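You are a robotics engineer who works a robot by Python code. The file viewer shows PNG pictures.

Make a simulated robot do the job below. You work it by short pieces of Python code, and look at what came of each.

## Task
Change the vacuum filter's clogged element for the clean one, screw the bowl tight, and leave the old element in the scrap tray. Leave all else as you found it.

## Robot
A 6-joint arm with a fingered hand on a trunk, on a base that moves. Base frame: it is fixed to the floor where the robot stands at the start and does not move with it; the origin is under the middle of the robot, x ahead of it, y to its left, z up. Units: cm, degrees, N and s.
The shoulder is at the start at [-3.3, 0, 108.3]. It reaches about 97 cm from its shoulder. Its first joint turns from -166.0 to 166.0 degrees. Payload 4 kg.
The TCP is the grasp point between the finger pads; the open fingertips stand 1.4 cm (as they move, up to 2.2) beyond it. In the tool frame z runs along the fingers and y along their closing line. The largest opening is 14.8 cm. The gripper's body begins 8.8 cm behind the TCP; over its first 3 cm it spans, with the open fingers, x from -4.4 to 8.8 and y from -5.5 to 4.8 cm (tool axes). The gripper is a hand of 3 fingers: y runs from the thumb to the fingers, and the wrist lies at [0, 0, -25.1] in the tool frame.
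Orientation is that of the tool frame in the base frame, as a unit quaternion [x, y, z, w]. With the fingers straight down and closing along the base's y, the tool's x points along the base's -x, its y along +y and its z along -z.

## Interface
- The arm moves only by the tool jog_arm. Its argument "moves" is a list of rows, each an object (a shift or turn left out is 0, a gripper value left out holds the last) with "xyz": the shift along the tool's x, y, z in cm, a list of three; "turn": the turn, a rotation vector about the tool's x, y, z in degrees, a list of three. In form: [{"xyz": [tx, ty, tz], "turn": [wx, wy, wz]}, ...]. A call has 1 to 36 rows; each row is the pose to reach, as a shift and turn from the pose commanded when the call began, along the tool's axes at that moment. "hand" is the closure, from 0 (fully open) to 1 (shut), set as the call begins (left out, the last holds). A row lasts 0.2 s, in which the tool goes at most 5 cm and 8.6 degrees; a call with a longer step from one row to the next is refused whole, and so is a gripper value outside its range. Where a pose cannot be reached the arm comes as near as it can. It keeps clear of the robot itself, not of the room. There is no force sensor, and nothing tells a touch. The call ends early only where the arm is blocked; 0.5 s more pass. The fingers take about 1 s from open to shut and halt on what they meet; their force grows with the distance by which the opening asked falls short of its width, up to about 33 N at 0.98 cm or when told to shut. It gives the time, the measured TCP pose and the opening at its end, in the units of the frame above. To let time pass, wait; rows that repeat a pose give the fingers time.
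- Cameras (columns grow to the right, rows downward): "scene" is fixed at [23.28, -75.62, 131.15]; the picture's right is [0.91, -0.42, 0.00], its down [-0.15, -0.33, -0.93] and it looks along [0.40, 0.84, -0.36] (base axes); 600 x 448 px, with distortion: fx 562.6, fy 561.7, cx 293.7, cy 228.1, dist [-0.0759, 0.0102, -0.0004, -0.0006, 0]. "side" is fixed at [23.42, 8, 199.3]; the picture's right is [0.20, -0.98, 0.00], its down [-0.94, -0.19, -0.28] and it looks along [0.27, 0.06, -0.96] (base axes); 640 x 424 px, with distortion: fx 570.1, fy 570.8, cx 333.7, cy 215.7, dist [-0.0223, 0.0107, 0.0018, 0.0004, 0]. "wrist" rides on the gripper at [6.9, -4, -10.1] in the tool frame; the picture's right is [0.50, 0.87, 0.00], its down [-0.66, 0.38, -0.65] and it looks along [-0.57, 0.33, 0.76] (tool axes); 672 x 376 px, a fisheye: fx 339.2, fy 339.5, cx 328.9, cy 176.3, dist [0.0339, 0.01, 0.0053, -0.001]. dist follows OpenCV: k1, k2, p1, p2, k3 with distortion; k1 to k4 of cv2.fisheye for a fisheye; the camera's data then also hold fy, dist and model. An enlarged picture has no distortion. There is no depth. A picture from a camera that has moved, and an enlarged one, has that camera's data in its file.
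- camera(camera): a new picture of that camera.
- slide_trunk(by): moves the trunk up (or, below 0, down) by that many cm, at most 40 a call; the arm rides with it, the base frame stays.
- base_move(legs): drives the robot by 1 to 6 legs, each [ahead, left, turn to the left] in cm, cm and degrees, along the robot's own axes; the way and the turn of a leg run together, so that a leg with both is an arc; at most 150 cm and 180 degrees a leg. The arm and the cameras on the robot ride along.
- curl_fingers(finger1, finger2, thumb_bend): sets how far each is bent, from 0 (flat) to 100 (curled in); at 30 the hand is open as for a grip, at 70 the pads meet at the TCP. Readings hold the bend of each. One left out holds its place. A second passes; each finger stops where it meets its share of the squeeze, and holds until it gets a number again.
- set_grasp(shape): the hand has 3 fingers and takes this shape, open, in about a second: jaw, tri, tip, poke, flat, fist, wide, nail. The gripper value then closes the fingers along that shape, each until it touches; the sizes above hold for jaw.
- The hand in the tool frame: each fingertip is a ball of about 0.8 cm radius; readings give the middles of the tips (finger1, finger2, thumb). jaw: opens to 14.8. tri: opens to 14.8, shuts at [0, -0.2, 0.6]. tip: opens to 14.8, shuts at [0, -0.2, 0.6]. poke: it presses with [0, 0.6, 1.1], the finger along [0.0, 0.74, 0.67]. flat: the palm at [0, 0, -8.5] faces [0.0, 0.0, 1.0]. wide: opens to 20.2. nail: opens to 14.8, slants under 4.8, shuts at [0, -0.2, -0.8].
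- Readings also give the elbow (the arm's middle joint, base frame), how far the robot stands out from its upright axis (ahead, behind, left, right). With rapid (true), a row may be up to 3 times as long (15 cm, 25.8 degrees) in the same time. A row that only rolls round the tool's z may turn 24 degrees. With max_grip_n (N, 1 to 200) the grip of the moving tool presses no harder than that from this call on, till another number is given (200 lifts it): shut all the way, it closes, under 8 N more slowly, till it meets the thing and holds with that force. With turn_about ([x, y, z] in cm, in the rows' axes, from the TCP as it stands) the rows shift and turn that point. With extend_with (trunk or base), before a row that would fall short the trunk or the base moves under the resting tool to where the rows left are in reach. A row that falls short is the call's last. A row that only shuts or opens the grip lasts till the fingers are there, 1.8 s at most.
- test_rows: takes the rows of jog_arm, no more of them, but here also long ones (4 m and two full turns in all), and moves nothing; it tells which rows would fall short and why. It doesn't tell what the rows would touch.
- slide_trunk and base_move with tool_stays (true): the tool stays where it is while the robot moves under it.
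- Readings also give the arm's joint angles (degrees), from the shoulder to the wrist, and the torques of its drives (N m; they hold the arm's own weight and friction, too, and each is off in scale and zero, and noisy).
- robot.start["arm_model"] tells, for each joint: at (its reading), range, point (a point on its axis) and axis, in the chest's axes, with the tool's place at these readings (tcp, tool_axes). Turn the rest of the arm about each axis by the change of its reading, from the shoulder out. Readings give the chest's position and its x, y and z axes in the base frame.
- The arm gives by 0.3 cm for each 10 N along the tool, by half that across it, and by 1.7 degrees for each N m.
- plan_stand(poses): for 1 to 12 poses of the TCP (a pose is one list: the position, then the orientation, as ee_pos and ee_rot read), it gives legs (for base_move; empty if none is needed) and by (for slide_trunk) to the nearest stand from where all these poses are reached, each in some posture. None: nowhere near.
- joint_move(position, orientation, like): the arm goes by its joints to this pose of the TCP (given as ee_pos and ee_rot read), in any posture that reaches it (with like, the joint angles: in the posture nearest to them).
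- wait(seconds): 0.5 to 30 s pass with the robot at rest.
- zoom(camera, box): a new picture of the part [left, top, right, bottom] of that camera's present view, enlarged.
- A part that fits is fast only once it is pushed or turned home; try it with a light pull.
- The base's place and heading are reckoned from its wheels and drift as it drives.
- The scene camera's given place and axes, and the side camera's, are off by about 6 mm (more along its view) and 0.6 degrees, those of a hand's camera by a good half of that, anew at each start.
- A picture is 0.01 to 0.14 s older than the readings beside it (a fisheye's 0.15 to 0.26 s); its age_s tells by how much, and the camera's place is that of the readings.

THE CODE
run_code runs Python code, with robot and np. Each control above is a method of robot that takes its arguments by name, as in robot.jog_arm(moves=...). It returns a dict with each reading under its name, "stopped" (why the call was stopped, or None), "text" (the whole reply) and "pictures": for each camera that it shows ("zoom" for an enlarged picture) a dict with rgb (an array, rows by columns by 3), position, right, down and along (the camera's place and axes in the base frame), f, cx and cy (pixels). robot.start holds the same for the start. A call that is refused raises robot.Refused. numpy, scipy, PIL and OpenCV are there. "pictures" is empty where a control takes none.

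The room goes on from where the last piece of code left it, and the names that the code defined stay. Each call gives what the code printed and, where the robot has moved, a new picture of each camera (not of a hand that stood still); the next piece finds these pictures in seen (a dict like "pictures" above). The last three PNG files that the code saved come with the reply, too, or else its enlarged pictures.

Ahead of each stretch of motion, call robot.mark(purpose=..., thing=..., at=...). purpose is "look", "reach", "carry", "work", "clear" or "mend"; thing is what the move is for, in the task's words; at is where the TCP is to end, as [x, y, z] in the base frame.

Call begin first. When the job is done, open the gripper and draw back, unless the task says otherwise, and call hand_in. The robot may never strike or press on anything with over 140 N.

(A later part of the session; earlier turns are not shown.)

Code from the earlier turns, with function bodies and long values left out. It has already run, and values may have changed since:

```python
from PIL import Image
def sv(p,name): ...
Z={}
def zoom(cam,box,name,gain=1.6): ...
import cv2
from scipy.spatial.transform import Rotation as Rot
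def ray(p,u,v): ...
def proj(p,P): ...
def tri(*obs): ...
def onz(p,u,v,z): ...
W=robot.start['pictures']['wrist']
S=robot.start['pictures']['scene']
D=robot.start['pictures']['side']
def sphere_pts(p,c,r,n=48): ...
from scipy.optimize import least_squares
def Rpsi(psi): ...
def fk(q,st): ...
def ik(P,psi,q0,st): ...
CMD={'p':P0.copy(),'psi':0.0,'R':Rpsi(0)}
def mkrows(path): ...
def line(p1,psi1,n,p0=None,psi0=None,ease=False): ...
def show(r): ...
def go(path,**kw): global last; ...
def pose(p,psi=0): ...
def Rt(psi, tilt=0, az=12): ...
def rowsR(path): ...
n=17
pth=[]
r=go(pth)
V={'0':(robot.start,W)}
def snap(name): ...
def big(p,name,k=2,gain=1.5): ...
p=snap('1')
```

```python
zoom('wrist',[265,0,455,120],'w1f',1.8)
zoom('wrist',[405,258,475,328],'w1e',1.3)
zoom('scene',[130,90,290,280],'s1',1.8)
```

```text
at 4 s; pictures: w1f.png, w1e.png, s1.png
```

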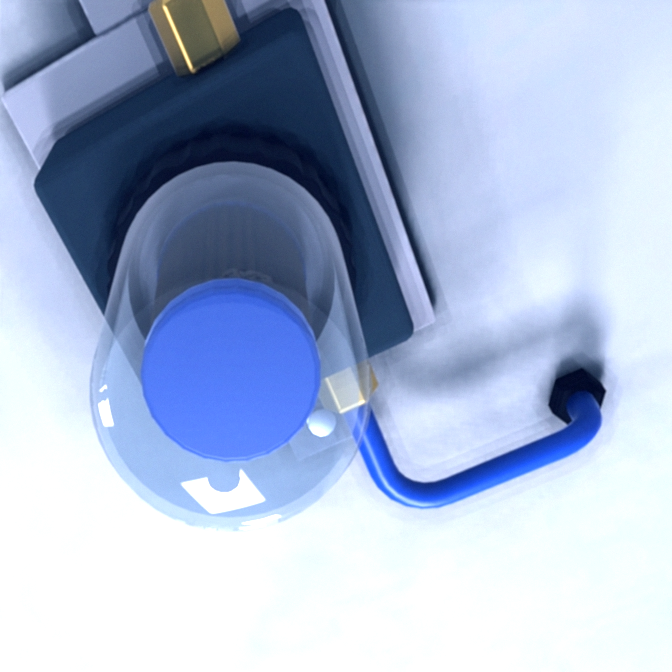

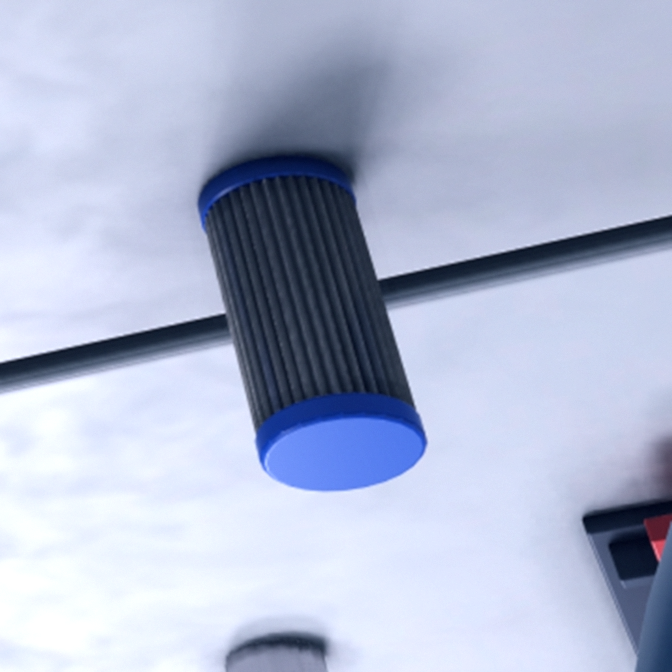

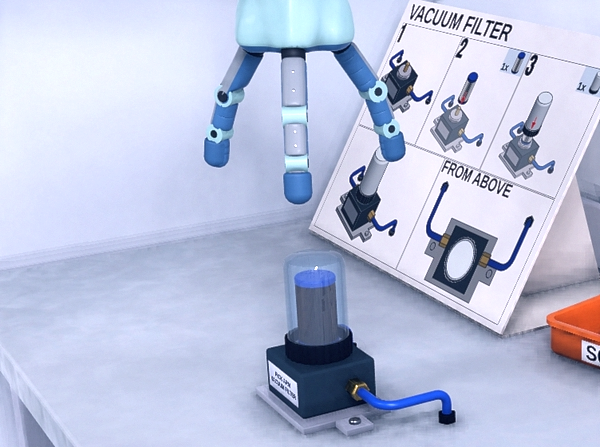

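```python
def camtype(p):
    pos=np.array(p['position'])
    if np.linalg.norm(pos-S['position'])<.1: return 'scene'
    if np.linalg.norm(pos-D['position'])<.1: return 'side'
    return 'wrist'
CAL={'scene':np.zeros(6),'side':np.zeros(6),'wrist':np.zeros(6)}
def corr(p,st=None,cal=None):
    cal=CAL if cal is None else cal
    t=camtype(p);c=cal[t];dp=c[:3];dr=np.radians(c[3:])
    if t=='wrist':
        R=Rot.from_quat(st['ee_rot']);dp=R.apply(dp);dr=R.apply(dr)
    r=Rot.from_rotvec(dr);q=dict(p);q['position']=np.array(p['position'])+dp
    for k in('right','down','along'): q[k]=r.apply(p[k])
    return q
s0=robot.start;s1=V['1'][0]
OBS=[ # name, picture, state, u, v, sigma px
('old',Z['sf'],None,294,181,2),('old',Z['cf'],None,215,77,2),('old',Z['w1f'],s1,231,375,3),
('new',Z['se'],None,343,195,2),('new',Z['ce'],None,293,108,2),('new',Z['we'],s0,315,453,4),('new',Z['w1e'],s1,345,453,5),
('screwR',Z['sf'],None,470,272,2),('screwR',Z['cf'],None,291,351,2),('screwR',Z['w1f'],s1,321,423,4),
('nutR',Z['sf'],None,555,112,3),('nutR',Z['cf'],None,467,339,3),('nutR',Z['w1f'],s1,578,398,4),('nutR',W,s0,430.5,280,1.5),
('pFR',Z['sf'],None,432,369,2),('pFR',Z['cf'],None,193,370,2),
('pFL',Z['sf'],None,177,350,2),('pFL',Z['cf'],None,102,289,2),('pFL',Z['w1f'],s1,3,96,4),
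('pBR',Z['sf'],None,448,177,2),('pBR',Z['w1f'],s1,434,321,4),
('lab1',Z['st'],None,261,380,2),('lab1',Z['ct'],None,125,263,2),
('lab2',Z['st'],None,430,357,2),('lab2',Z['ct'],None,275,315,2),('lab2',V['1'][1],s1,600,62,2),
]
TIPOBS=[(1,Z['h1'],s0,411,225,4),(2,Z['h1'],s0,270,392,5),(0,Z['h1'],s0,22,286,6),(1,Z['h2'],s0,218,108,5),
 (2,Z['s1'],s1,217,154,2),(1,Z['s1'],s1,298,189,2),(0,Z['s1'],s1,393,148,2),
 (2,W,s0,114,55,4),(0,W,s0,530,52,4),(1,W,s0,323,270.5,2)]
def tipw(st,i,a,b):
    t=np.array(st['fingertips'][i],float);rad=t[:2]/np.linalg.norm(t[:2]);t=t+np.r_[rad*a,b]
    return np.array(st['ee_pos'])+Rot.from_quat(st['ee_rot']).apply(t)
for s_,nm in((s1,'s1'),): print(proj(Z[nm],[tipw(s_,i,0,0) for i in range(3)]))
def BA(verbose=True):
    global CAL,PT
    names=sorted({o[0] for o in OBS})
    X0=[tri(*[(o[1],o[3],o[4]) for o in OBS if o[0]==n])[0] for n in names]
    def f(x):
        cal={'scene':x[0:6],'side':x[6:12],'wrist':x[12:18]};a,b=x[18:20];pts=dict(zip(names,x[20:].reshape(-1,3)))
        res=[x[0:3]/.6,x[3:6]/.5,x[6:9]/.6,x[9:12]/.5,x[12:15]/.3,x[15:18]/.3,[(a-.25)/.2,b/.2]]
        for n,p,st,u,v,s in OBS: res.append((proj(corr(p,st,cal),pts[n])[0]-[u,v])/s)
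        for i,p,st,u,v,s in TIPOBS: res.append((proj(corr(p,st,cal),tipw(st,i,a,b))[0]-[u,v])/s)
        res.append([(pts['pFR'][2]-pts['pFL'][2])/.05,(pts['pFR'][2]-pts['pBR'][2])/.05])
        return np.concatenate(res)
    s=least_squares(f,np.r_[np.zeros(20),np.ravel(X0)],loss='soft_l1',f_scale=2);x=s.x
    CAL={'scene':x[0:6],'side':x[6:12],'wrist':x[12:18]};PT=dict(zip(names,x[20:].reshape(-1,3)))
    sd=np.sqrt(np.diag(np.linalg.inv(s.jac.T@s.jac)))
    if verbose:
        for k in CAL: print(k,CAL[k].round(2))
        print('sd wrist',sd[12:18].round(2),'tip',x[18:20].round(2))
        for j,n in enumerate(names): print(n,PT[n].round(2),sd[20+3*j:23+3*j].round(2))
        rr=f(x)[20:-2].reshape(-1,2);print([(o[0],tuple(q.round(1))) for o,q in zip(OBS+TIPOBS,rr) if abs(q).max()>1.2])
BA()
```

```text
[[401.71832345 146.07660364]
 [309.40237141 186.48671427]
 [228.42719799 148.98295576]]
scene [ 0.18  0.78 -0.64  0.32 -0.36 -0.45]
side [ 0.   -0.    0.37 -0.28  0.12 -0.41]
wrist [-0.13  0.5   0.18  0.33 -0.38 -0.36]
sd wrist [0.12 0.1  0.19 0.21 0.19 0.17] tip [ 0.1 -0.1]
lab1 [77.28 19.61 85.86] [0.14 0.17 0.29]
lab2 [79.93 12.02 86.03] [0.15 0.15 0.29]
new [ 57.14 -23.86  91.23] [0.11 0.08 0.24]
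nutR [61.88 14.46 85.67] [0.1  0.12 0.26]
old [53.91 22.6  96.15] [0.08 0.1  0.21]
pBR [58.42 18.06 85.42] [0.1  0.12 0.24]
pFL [49.45 27.05 85.41] [0.09 0.12 0.23]
pFR [50.59 17.11 85.42] [0.09 0.12 0.23]
screwR [54.63 16.38 85.83] [0.08 0.11 0.24]
[('nutR', (np.float64(-0.3), np.float64(1.2))), ('lab2', (np.float64(-3.5), np.float64(-1.6)))]
at 4 s; pictures: none, as the robot has not moved
```

```python
AX=np.array([53.91,22.6])
robot.mark(purpose='reach',thing='bowl',at=[53.9,22.6,94.3])
n=10;pth=[]
p0=CMD['p'].copy()
for k in range(1,n+1):
    s=k/n;sx=min(1,s*2)
    pth.append((np.r_[p0[:2]+(AX-p0[:2])*sx,106+(94.3-106)*s],140+85*s))
r=go(pth,hand=0.3)
p=snap('2');big(p,'w2')
zoom('scene',[160,150,280,280],'s2',1.8)
zoom('wrist',[240,50,420,300],'w2f',1.8)
```

```text
t 6.3 stop None pos [54.0, 22.56, 94.28] cmd [53.91 22.6  94.3 ] 225.0 roterr [-0.04 -0.11  0.03] w 10.06 bend [42.0, 42.0, 43.0]
   tips [[5.08, 3.03, 0.63], [-5.07, 2.96, 0.55], [0.02, -6.07, 0.66]] q [-22.4, 36.3, 0.0, 72.6, -3.9, 62.5, 159.0] tq [-2.1, -22.23, 0.67, -6.11, 0.08, 0.1, -0.15]
at 6 s; pictures: scene, wrist, side, w2.png, s2.png, w2f.png
```

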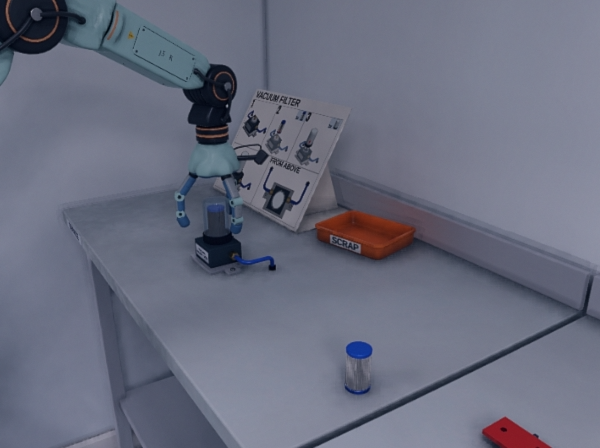

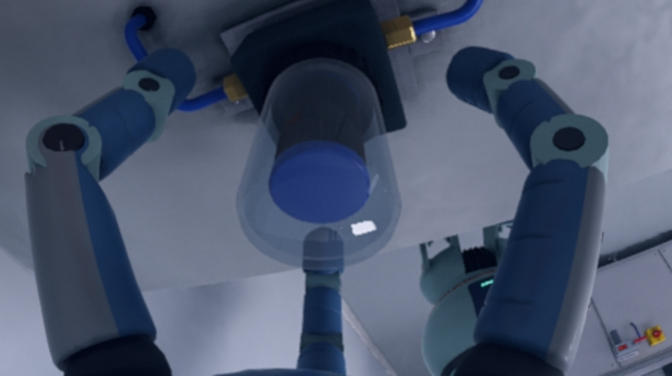

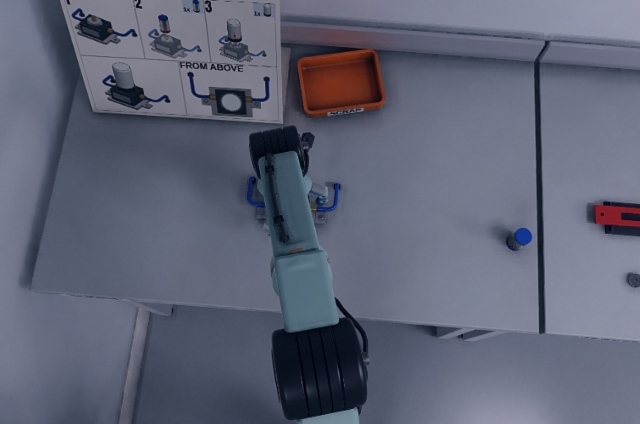

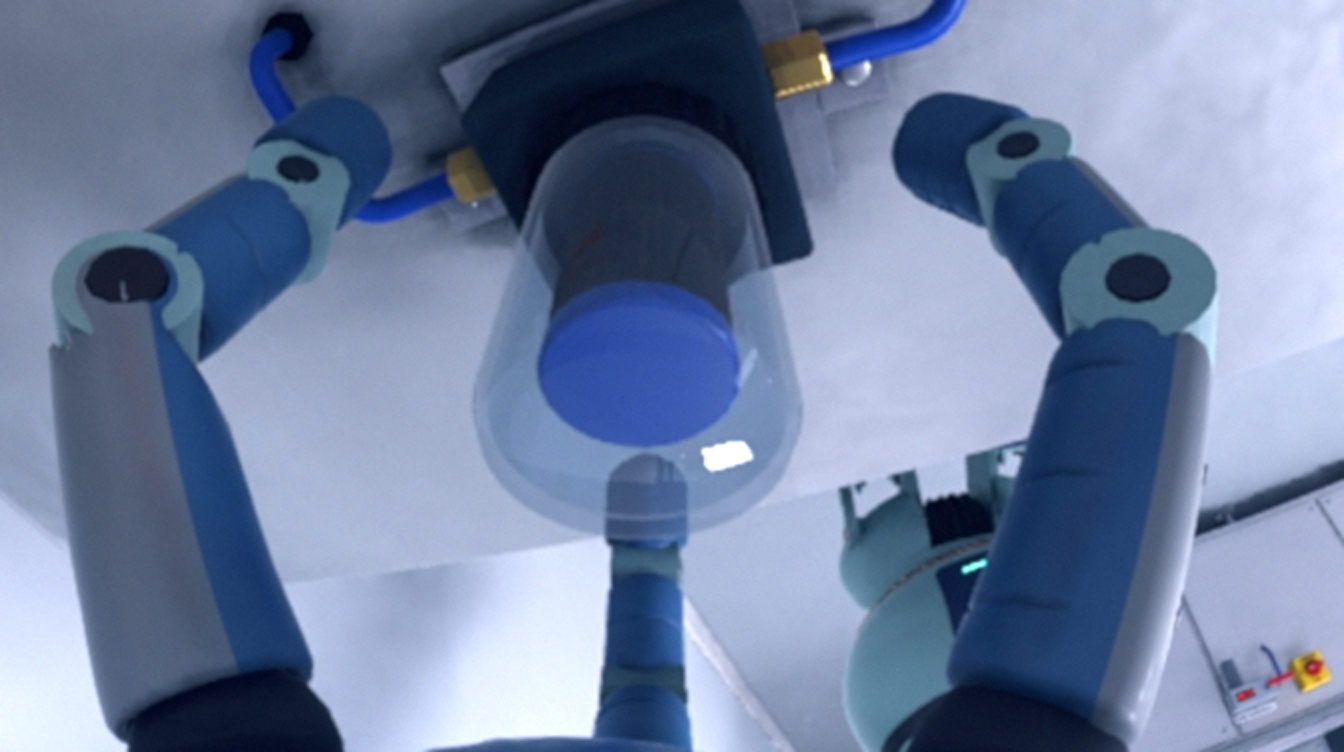

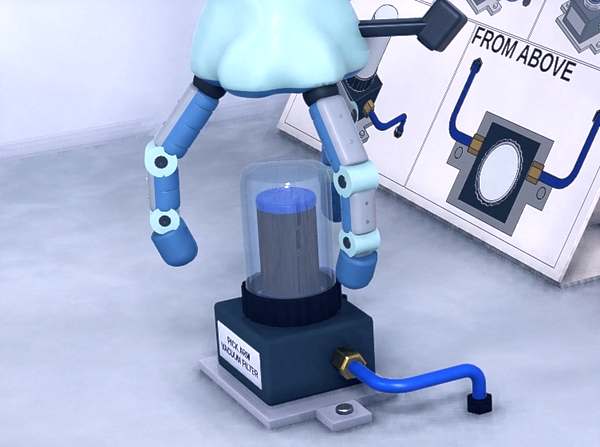

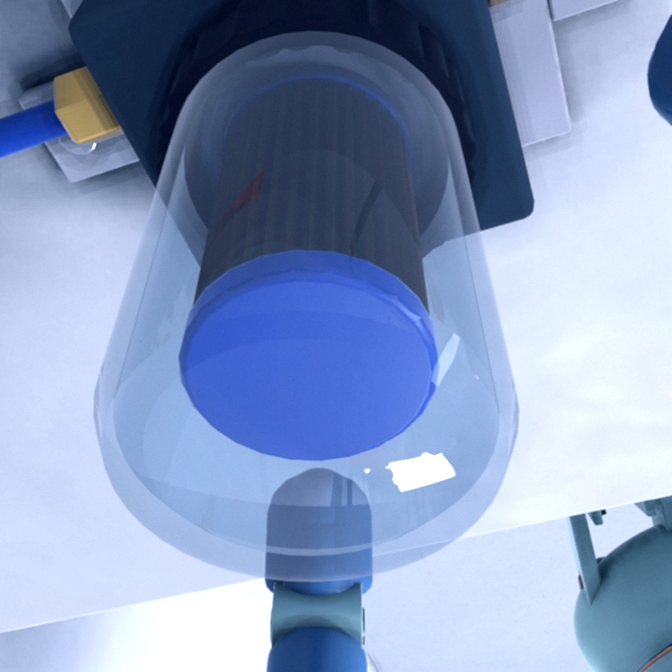

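```python
s2=V['2'][0]
def circ(pts):
    pts=np.array(pts)[:,:2];A=np.c_[2*pts,np.ones(len(pts))];b=(pts**2).sum(1);x=np.linalg.lstsq(A,b,rcond=None)[0]
    return x[:2],np.sqrt(x[2]+x[0]**2+x[1]**2)
def onz_(p,u,v,z):
    o,d=ray(p,u,v);return o+d*(z-o[2])/d[2]
c2=corr(Z['w2f'],s2)
c,rad=circ([onz_(c2,u,v,96.15) for u,v in[(182,365),(436,370),(312,459),(308,277),(215,428),(405,428)]]);print(c,rad)
uv=proj(c2,np.r_[c,96.15])[0];print(uv)
OBS=[o for o in OBS if not(o[0]=='lab2' and o[2] is s1)]
OBS+=[('old',Z['w2f'],s2,uv[0],uv[1],3),('nutR',V['2'][1],s2,144,17.5,1.5),('pBR',V['2'][1],s2,220,34,1.),('screwL',V['2'][1],s2,427.5,36,1.),('screwL',Z['sf'],None,157,249,2)]
BA()
```

```text
[53.69271715 22.40086632] 1.6574049326072204
[308.59201319 376.56583455]
scene [ 0.64 -0.49 -0.38  0.41  0.44 -0.13]
side [-0.07 -0.15  1.03 -0.15  0.31  0.12]
wrist [ 0.1  -0.13 -0.24  0.73  0.27 -0.87]
sd wrist [0.12 0.13 0.2  0.25 0.2  0.19] tip [0.25 0.14]
lab1 [77.5  20.39 84.72] [0.15 0.19 0.32]
lab2 [80.29 12.76 84.75] [0.16 0.18 0.33]
new [ 57.41 -23.93  90.35] [0.12 0.1  0.27]
nutR [61.8  15.27 84.67] [0.12 0.17 0.29]
old [53.68 23.   95.61] [0.07 0.12 0.22]
pBR [57.96 19.61 84.79] [0.18 0.61 0.26]
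pFL [49.12 27.72 84.73] [0.11 0.15 0.25]
pFR [50.33 17.56 84.76] [0.1  0.13 0.25]
screwL [55.2  16.56 86.28] [0.09 0.11 0.35]
screwR [54.49 16.9  85.02] [0.09 0.12 0.26]
[('old', (np.float64(-0.1), np.float64(2.8))), ('new', (np.float64(1.4), np.float64(0.1))), ('new', (np.float64(1.3), np.float64(0.8))), ('nutR', (np.float64(-2.4), np.float64(0.0))), ('nutR', (np.float64(-3.2), np.float64(-1.7))), ('nutR', (np.float64(0.1), np.float64(2.2))), ('pFL', (np.float64(0.3), np.float64(2.3))), ('pBR', (np.float64(-12.7), np.float64(0.9))), ('pBR', (np.float64(-5.9), np.float64(-6.2))), ('old', (np.float64(-4.1), np.float64(-0.2))), ('nutR', (np.float64(186.8), np.float64(-68.8))), ('pBR', (np.float64(141.0), np.float64(-39.3))), ('screwL', (np.float64(-1.6), np.float64(0.9))), ('screwL', (np.float64(162.3), np.float64(-0.4))), (1, (np.float64(-1.2), np.float64(-0.9))), (2, (np.float64(5.2), np.float64(0.9))), (0, (np.float64(0.1), np.float64(3.8))), (1, (np.float64(3.5), np.float64(0.8)))]
at 6 s; pictures: none, as the robot has not moved
```

```python
OBS=OBS[:-4]+[('nutL',V['2'][1],s2,144,17.5,1.5),('nutL',Z['sf'],None,110,78,3),('pBL',V['2'][1],s2,220,34,1.),('pBL',Z['sf'],None,199,158,2),('screwR',V['2'][1],s2,427.5,36,1.)]
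BA()
```

```text
scene [ 0.33  0.61 -0.55  0.36 -0.1  -0.37]
side [-0.03 -0.08  0.45 -0.26  0.18 -0.26]
wrist [-0.27  0.29  0.2   0.17 -0.21 -0.51]
sd wrist [0.08 0.08 0.18 0.17 0.17 0.15] tip [ 0.09 -0.1 ]
lab1 [77.2  19.73 85.68] [0.12 0.14 0.26]
lab2 [79.89 12.18 85.76] [0.13 0.14 0.27]
new [ 57.11 -23.87  91.13] [0.09 0.08 0.22]
nutL [59.98 32.53 84.54] [0.1  0.19 0.38]
nutR [61.78 14.52 85.58] [0.09 0.1  0.24]
old [53.76 22.62 96.12] [0.05 0.06 0.19]
pBL [57.27 28.14 84.8 ] [0.07 0.12 0.31]
pBR [58.3  18.12 85.37] [0.08 0.09 0.21]
pFL [49.3  27.1  85.36] [0.08 0.09 0.21]
pFR [50.44 17.15 85.37] [0.08 0.1  0.21]
screwR [54.45 16.42 85.82] [0.06 0.06 0.21]
[('old', (np.float64(-0.1), np.float64(1.2))), (2, (np.float64(1.8), np.float64(-0.7))), (0, (np.float64(1.3), np.float64(1.3))), (1, (np.float64(2.5), np.float64(0.4)))]
at 6 s; pictures: none, as the robot has not moved
```

```python
AX=np.array([53.76,22.62])
robot.mark(purpose='reach',thing='bowl',at=[53.76,22.62,94.3])
r=go([(np.r_[AX,94.3],225)]*5,hand=1.0)
def tipc(r):
    c,rad=circ(np.array(r['fingertips']));w=np.array(r['ee_pos'])+Rot.from_quat(r['ee_rot']).apply(np.r_[c,0.6])
    print('   tip circle',c.round(2),round(rad,2),'world',w.round(2));return c,w
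tipc(r)
p=snap('3');big(p,'w3')
zoom('scene',[160,150,280,280],'s3',1.8)
```

```text
t 7.8 stop None pos [53.94, 22.62, 94.26] cmd [53.76 22.62 94.3 ] 225.0 roterr [ 0.11 -0.04 -0.23] w 7.2 bend [52.0, 51.0, 50.0]
   tips [[3.67, 2.16, 0.5], [-3.67, 2.08, 0.57], [0.06, -4.58, 0.62]] q [-22.5, 36.2, 0.0, 72.9, -3.9, 62.3, 158.8] tq [-2.08, -22.15, 0.49, -6.29, 0.05, 0.03, -0.1]
   tip circle [ 0.03 -0.22] 4.36 world [54.12 22.76 93.66]
at 9 s; pictures: scene, wrist, side, w3.png, s3.png
```

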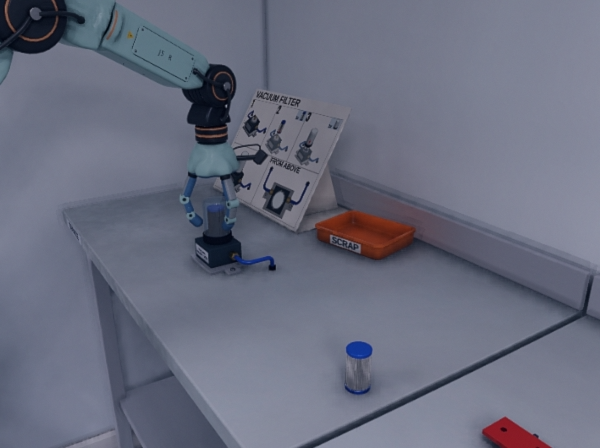

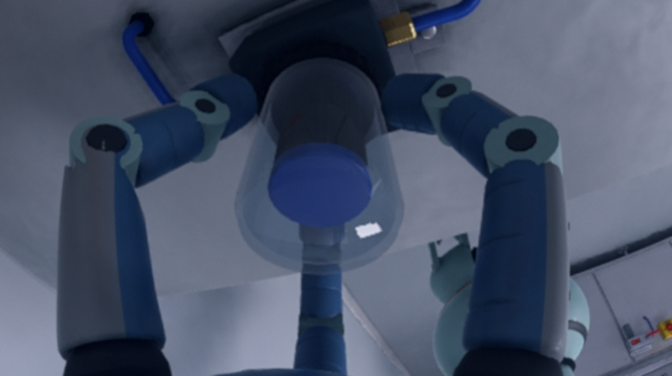

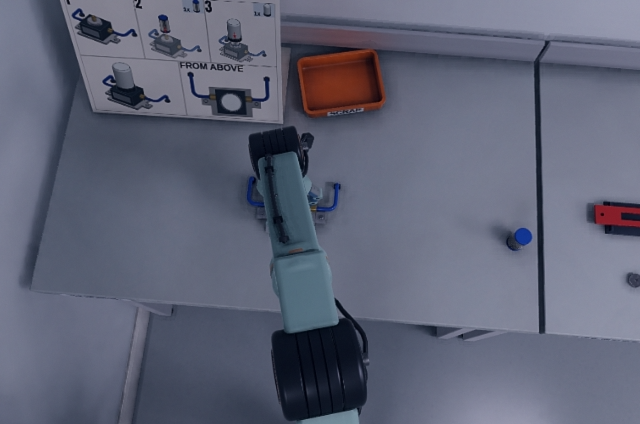

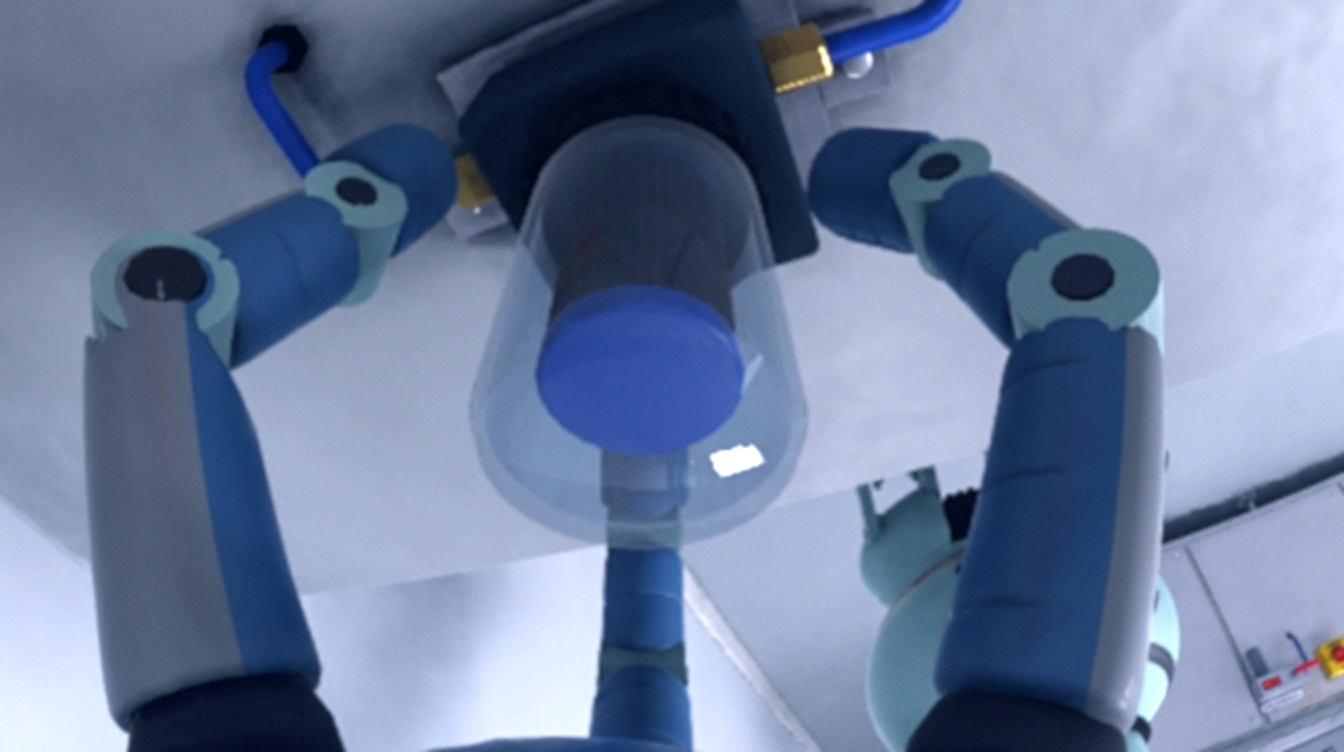

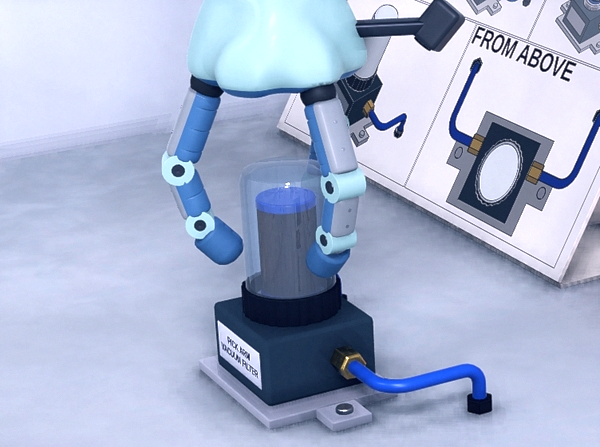

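```python
print(r['text'])
rr=robot.camera(camera='wrist');print(rr['text']);big(rr['pictures']['wrist'],'w3')
zoom('scene',[175,170,260,250],'s3',1.8)
```

```text
clock: 7.8
ee_pos: [53.94, 22.62, 94.26]
ee_rot: [0.925, -0.381, 0.0, -0.001]
grip_width: 7.2
shape: jaw
bend: [52.0, 51.0, 50.0]
fingertips: [[3.67, 2.16, 0.5], [-3.67, 2.08, 0.57], [0.06, -4.58, 0.62]]
joint angles: [-22.5, 36.2, 0.0, 72.9, -3.9, 62.3, 158.8]
joint torques: [-2.08, -22.15, 0.49, -6.29, 0.05, 0.03, -0.1]
elbow: [24.18, 9.63, 131.88]
joints allow a turn about the tool's z of: [10.0, -330.0]
trunk travel left (down, up): [-23.5, 8.2]
robot x, y, heading: [0.09, -0.12, -0.1]
stands out: [64.4, 29.9, 34.7, 26.0]
chest position: [-6.37, -0.02, 108.77]
chest axes: [[0.9865, 0.0, -0.1635], [0.0, 1.0, 0.0], [0.1635, 0.0, 0.9865]]
taken
at 9 s; pictures: w3.png, s3.png
```

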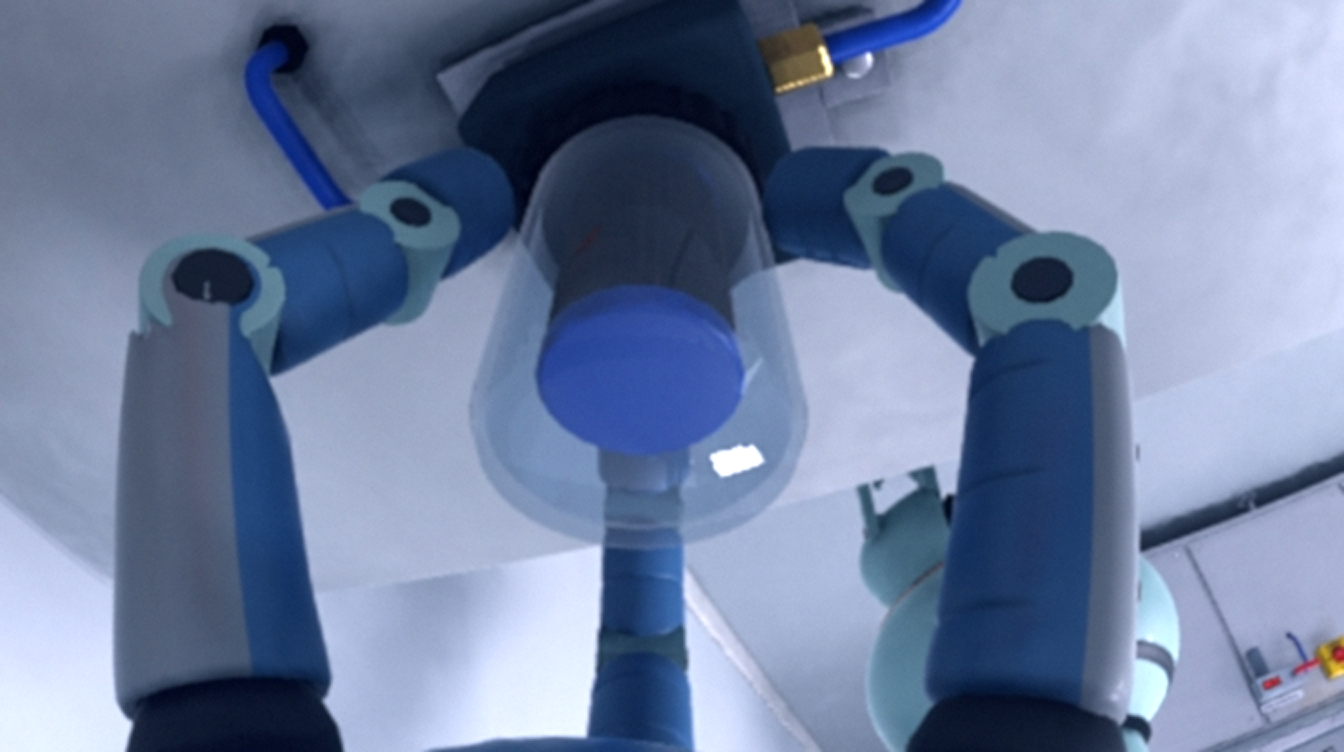

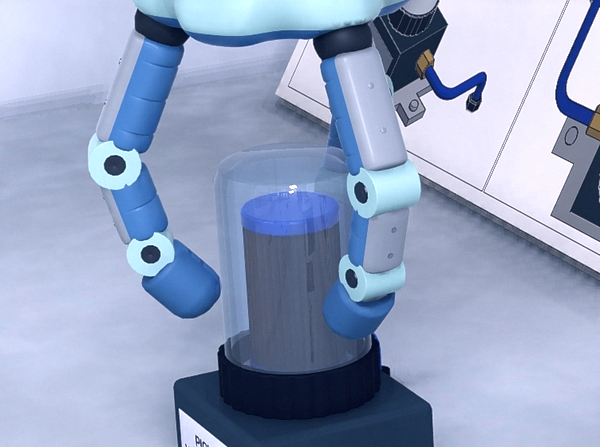

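```python
r=robot.wait(seconds=0.5);last=r;show(r);tipc(r)
p=snap('3');big(p,'w3')
```

```text
t 9.1 stop None pos [53.89, 22.58, 94.22] cmd [53.76 22.62 94.3 ] 225.0 roterr [ 0.11 -0.04 -0.23] w 4.48 bend [58.0, 59.0, 58.0]
   tips [[2.6, 1.57, 0.54], [-2.51, 1.49, 0.44], [-0.04, -2.9, 0.49]] q [-22.5, 36.2, 0.0, 72.9, -3.9, 62.3, 158.8] tq [-1.88, -22.76, 0.56, -6.34, -0.16, 0.24, -0.09]
   tip circle [0.07 0.05] 2.95 world [53.9  22.5  93.62]
at 9 s; pictures: scene, wrist, side, w3.png
```

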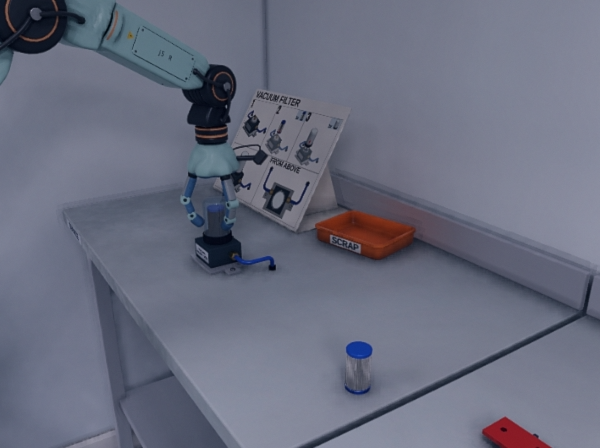

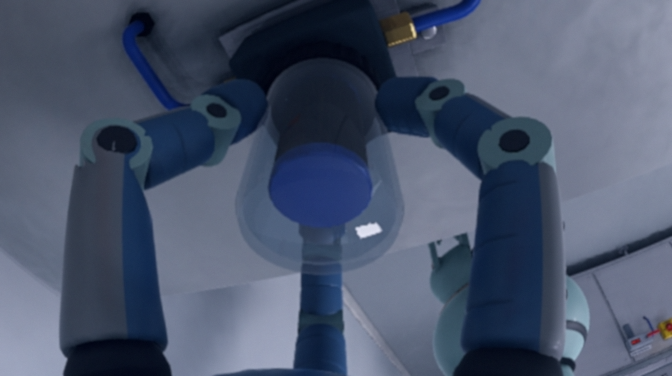

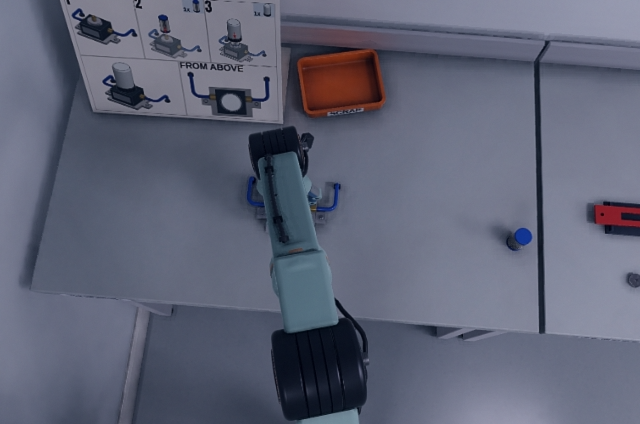

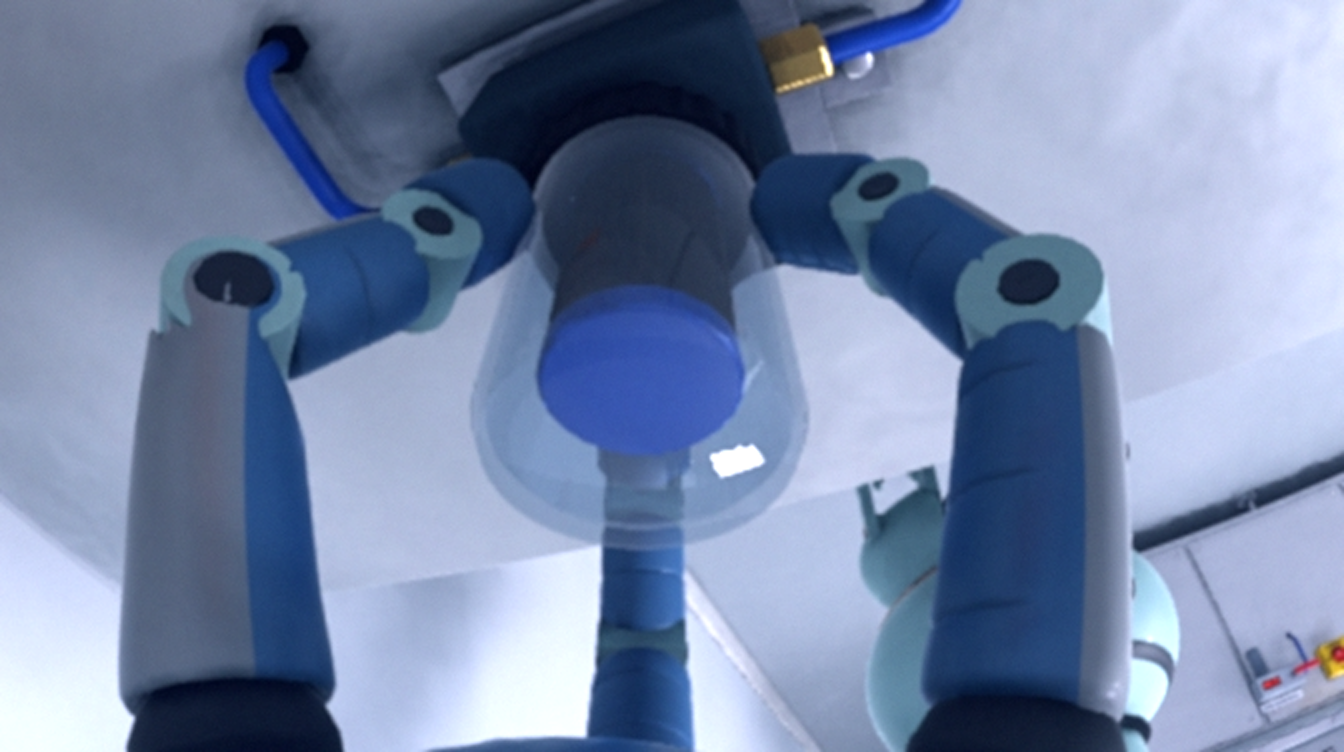

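```python
robot.mark(purpose='work',thing='bowl',at=[53.76,22.62,94.55])
zoom('scene',[190,195,250,250],'b0',2.5)
r=go(line(np.r_[AX,94.38],165,8));tipc(r)
p=snap('4');big(p,'w4')
zoom('scene',[190,195,250,250],'b1',2.5)
```

```text
t 11.1 stop None pos [53.85, 22.56, 94.23] cmd [53.76 22.62 94.38] 165.0 roterr [-0.1  -0.13 -0.06] w 4.49 bend [59.0, 59.0, 58.0]
   tips [[2.61, 1.32, 0.44], [-2.44, 1.54, 0.48], [-0.04, -2.9, 0.49]] q [-22.5, 36.2, 0.0, 72.9, -4.1, 62.3, 99.1] tq [-1.17, -23.7, 0.32, -7.64, -0.47, -0.55, -0.1]
   tip circle [0.02 0.  ] 2.9 world [53.87 22.56 93.63]
at 11 s; pictures: scene, wrist, side, b0.png, w4.png, b1.png
```

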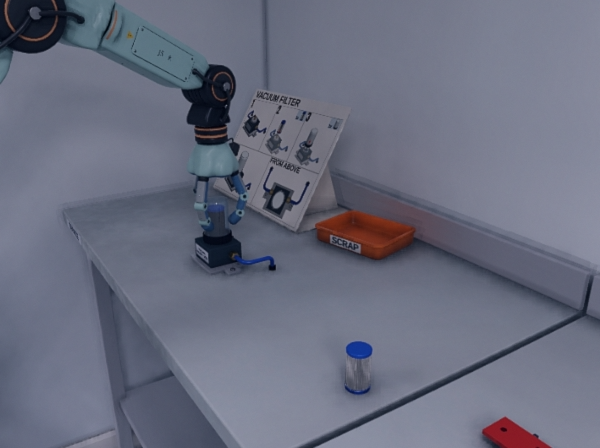

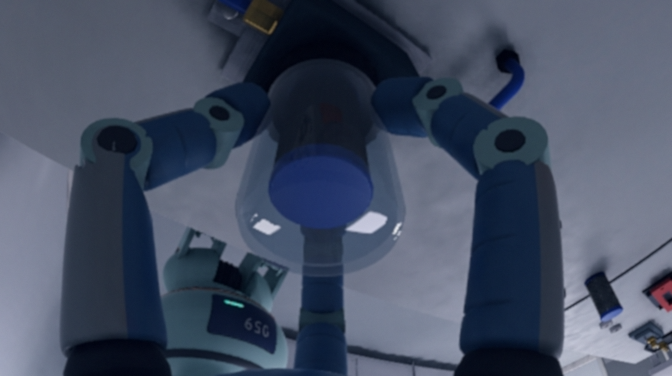

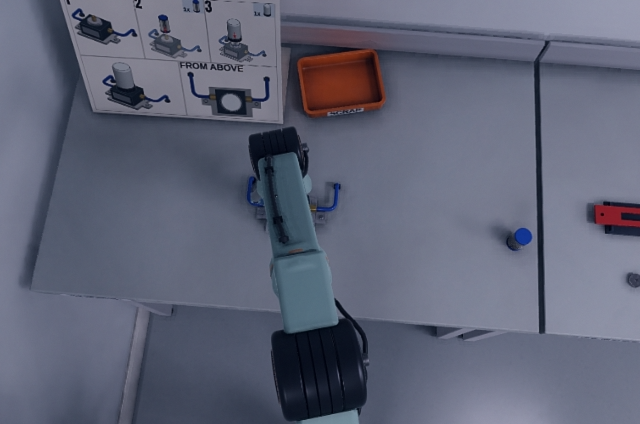

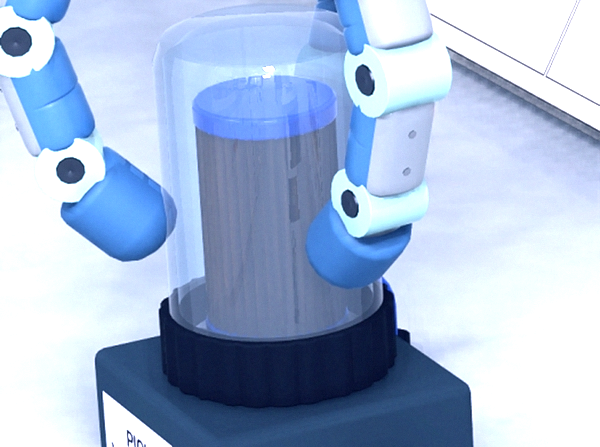

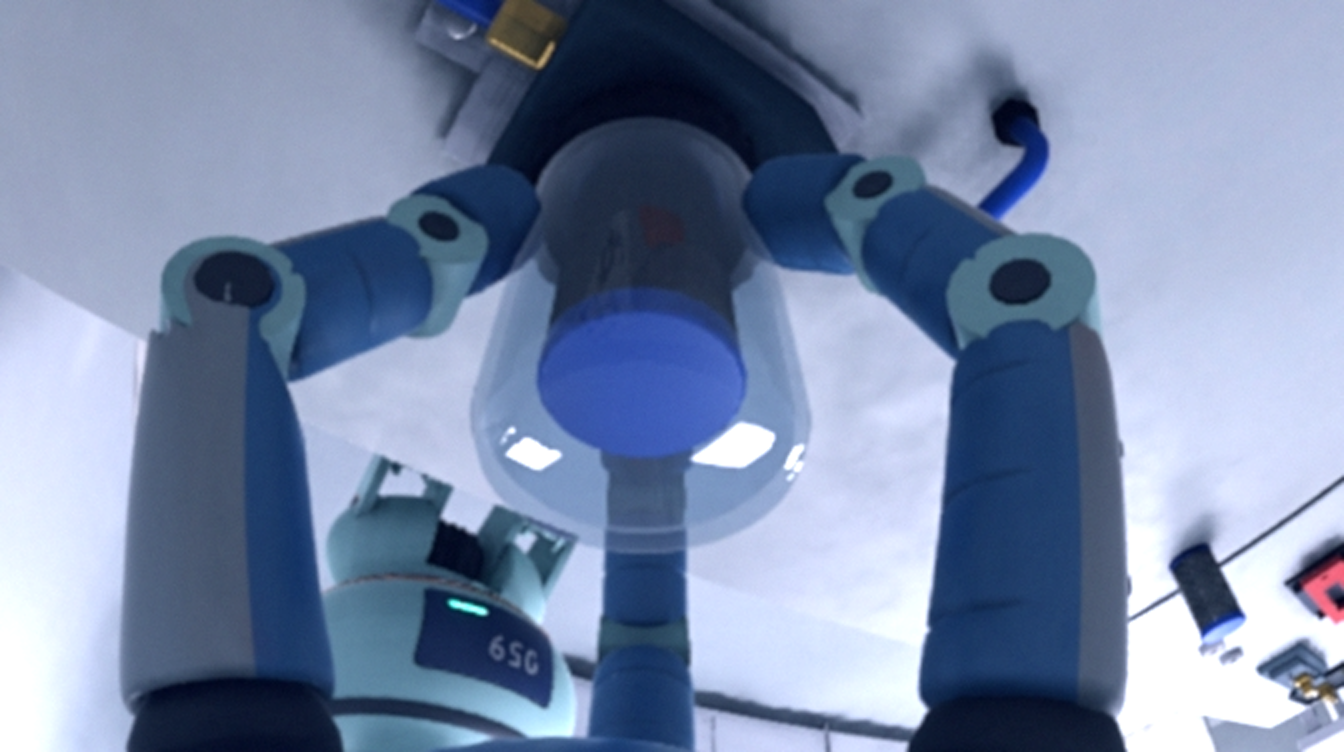

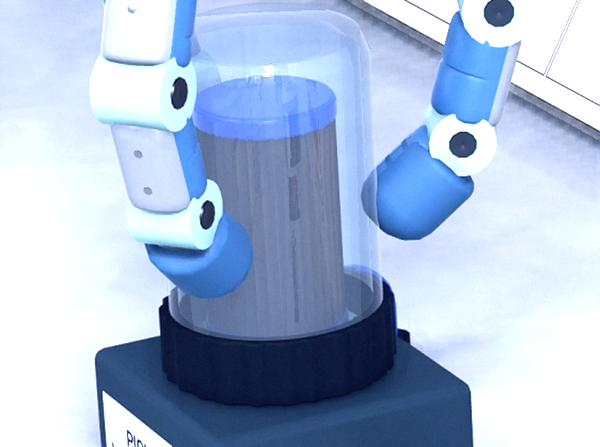

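```python
def crop(names,box,k=2,gain=4.5,out='cmp'):
    ims=[cv2.resize(np.clip(Z[n]['rgb'][box[1]:box[3],box[0]:box[2]].astype(float)*gain,0,255).astype('uint8'),None,fx=k,fy=k,interpolation=cv2.INTER_CUBIC) for n in names]
    Image.fromarray(np.vstack(ims)).save(out+'.png')
crop(['b0','b1'],[140,280,420,420],3,7)
def prof(n,u0,u1,v0,v1): return Z[n]['rgb'][v0:v1,u0:u1].astype(float).mean((1,2))
for n in('b0','b1'): print(n,prof(n,265,305,335,348).round(0),prof(n,265,305,398,412).round(0))
print(Z['b0']['f'])
```

```text
b0 [52. 50. 45. 41. 36. 27. 18. 14. 15. 16. 16. 15. 14.] [12. 11. 11. 11. 11. 10. 11. 11. 12. 17. 20. 21. 22. 23.]
b1 [49. 46. 41. 36. 29. 19. 13. 15. 16. 16. 15. 14. 14.] [12. 12. 12. 11. 11. 11. 10. 11. 16. 18. 20. 21. 23. 24.]
4551.7
at 11 s; pictures: cmp.png
```

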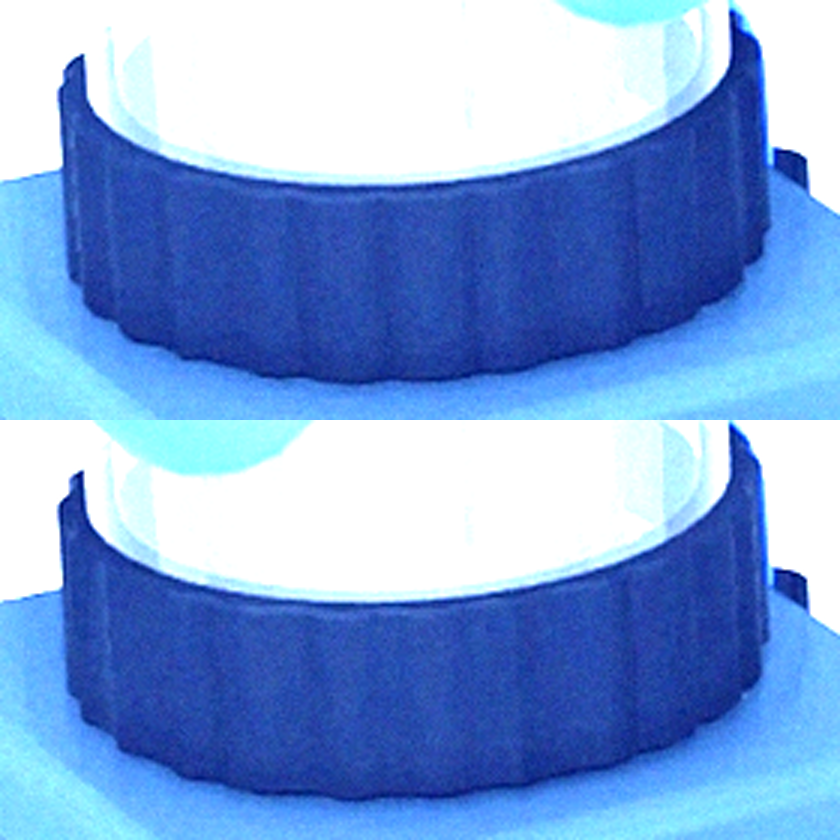

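```python
robot.mark(purpose='work',thing='bowl',at=[53.76,22.62,94.6])
try:
    r=go(line(np.r_[AX,94.6],-100,16))
except robot.Refused as e:
    print('refused',e);r=go(line(np.r_[AX,94.6],-100,32))
tipc(r)
p=snap('5');big(p,'w5')
zoom('scene',[190,195,250,250],'b2',2.5)
for n in('b0','b2'): print(n,prof(n,265,305,325,348).round(0),prof(n,265,305,390,412).round(0))
```

```text
t 14.7 stop None pos [53.87, 22.7, 94.31] cmd [53.76 22.62 94.6 ] -100.0 roterr [-0.07 -0.09  0.02] w 4.53 bend [59.0, 59.0, 58.0]
   tips [[2.53, 1.43, 0.51], [-2.55, 1.53, 0.56], [-0.04, -2.9, 0.49]] q [-22.5, 36.1, 0.0, 72.8, -4.0, 62.6, -166.0] tq [-2.93, -25.38, 0.39, -6.8, 0.04, 0.63, -0.08]
   tip circle [-0.04  0.03] 2.93 world [53.84 22.73 93.71]
b0 [54. 54. 54. 54. 54. 54. 54. 54. 54. 54. 52. 50. 45. 41. 36. 27. 18. 14.
 15. 16. 16. 15. 14.] [13. 13. 13. 13. 13. 12. 12. 12. 12. 11. 11. 11. 11. 10. 11. 11. 12. 17.
 20. 21. 22. 23.]
b2 [52. 52. 53. 53. 52. 50. 48. 44. 39. 34. 24. 15. 14. 16. 17. 16. 15. 14.
 14. 14. 14. 14. 14.] [13. 13. 13. 13. 13. 12. 12. 12. 11. 10.  9.  9. 10. 12. 13. 15. 18. 20.
 21. 21. 23. 23.]
at 15 s; pictures: scene, wrist, side, w5.png, b2.png
```

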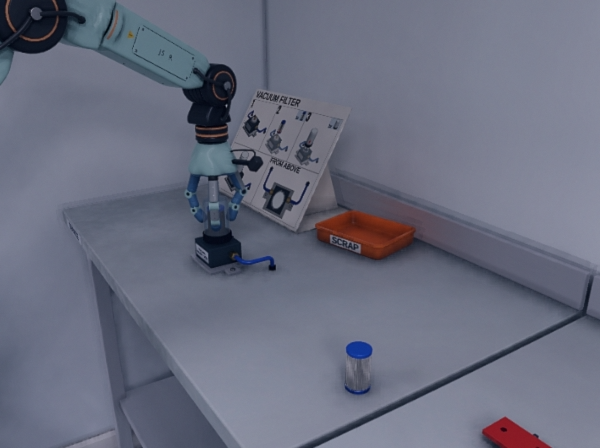

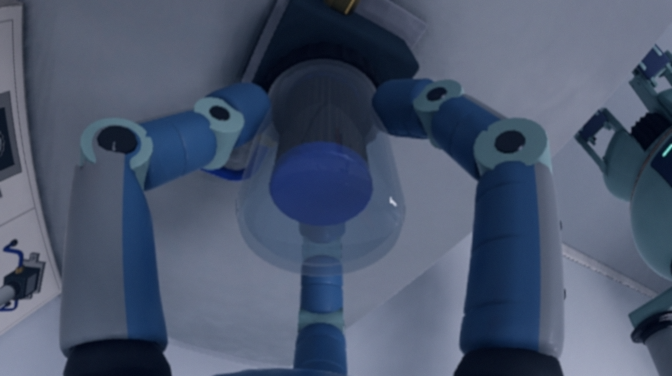

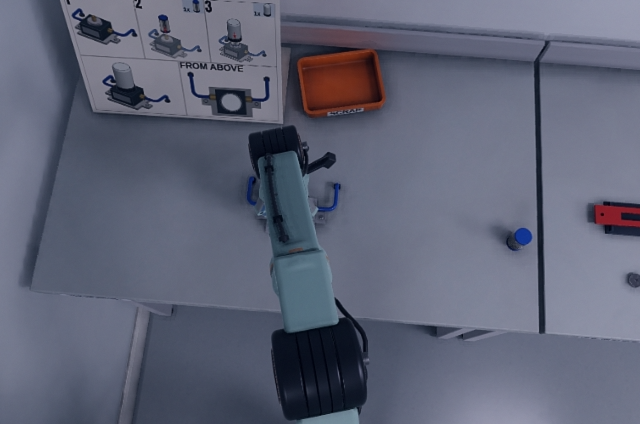

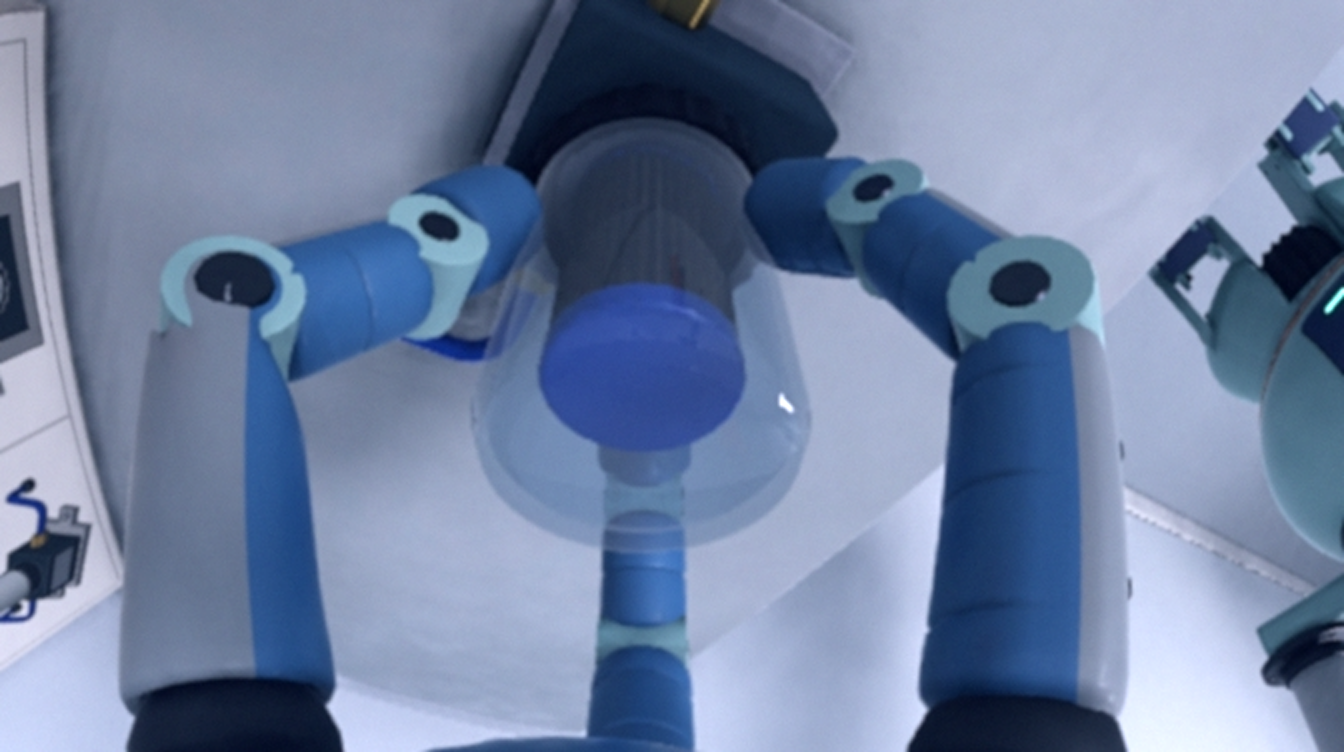

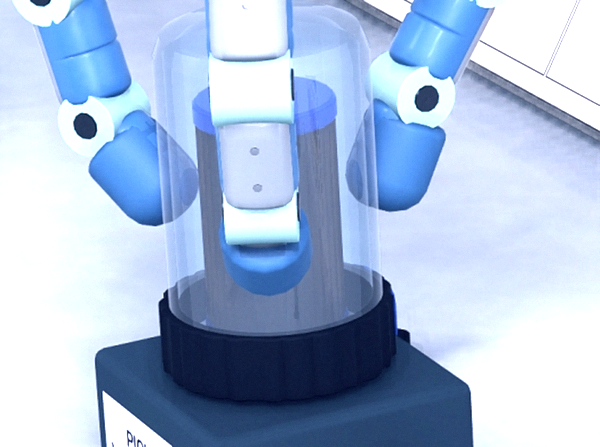

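```python
def hold(n=1): return [(CMD['p'].copy(),CMD['psi'])]*n
robot.mark(purpose='reach',thing='bowl',at=[53.76,22.62,94.45])
r=go(hold(1)+line(np.r_[AX,94.45],230,15),hand=0.56)
r=go(hold(1),hand=1.0)
tipc(r)
```

```text
t 19.0 stop None pos [53.85, 22.51, 94.47] cmd [53.76 22.62 94.45] 230.0 roterr [ 0.01 -0.26  0.16] w 6.6 bend [53.0, 52.0, 52.0]
   tips [[3.47, 2.0, 0.61], [-3.52, 1.95, 0.62], [-0.04, -4.16, 0.59]] q [-22.4, 36.1, 0.0, 72.8, -3.8, 62.5, 164.0] tq [-2.13, -22.09, 0.22, -5.97, -0.04, 0.06, -0.16]
t 21.1 stop None pos [53.81, 22.58, 94.37] cmd [53.76 22.62 94.45] 230.0 roterr [ 0.01 -0.26 -0.31] w 4.7 bend [59.0, 59.0, 57.0]
   tips [[2.6, 1.42, 0.46], [-2.56, 1.53, 0.48], [-0.02, -2.89, 0.47]] q [-22.4, 36.1, 0.0, 72.8, -3.9, 62.4, 163.7] tq [-1.14, -25.38, 0.6, -6.84, -0.17, 0.41, -0.03]
   tip circle [-0.01  0.06] 2.95 world [53.76 22.55 93.77]
at 21 s; pictures: scene, wrist, side
```

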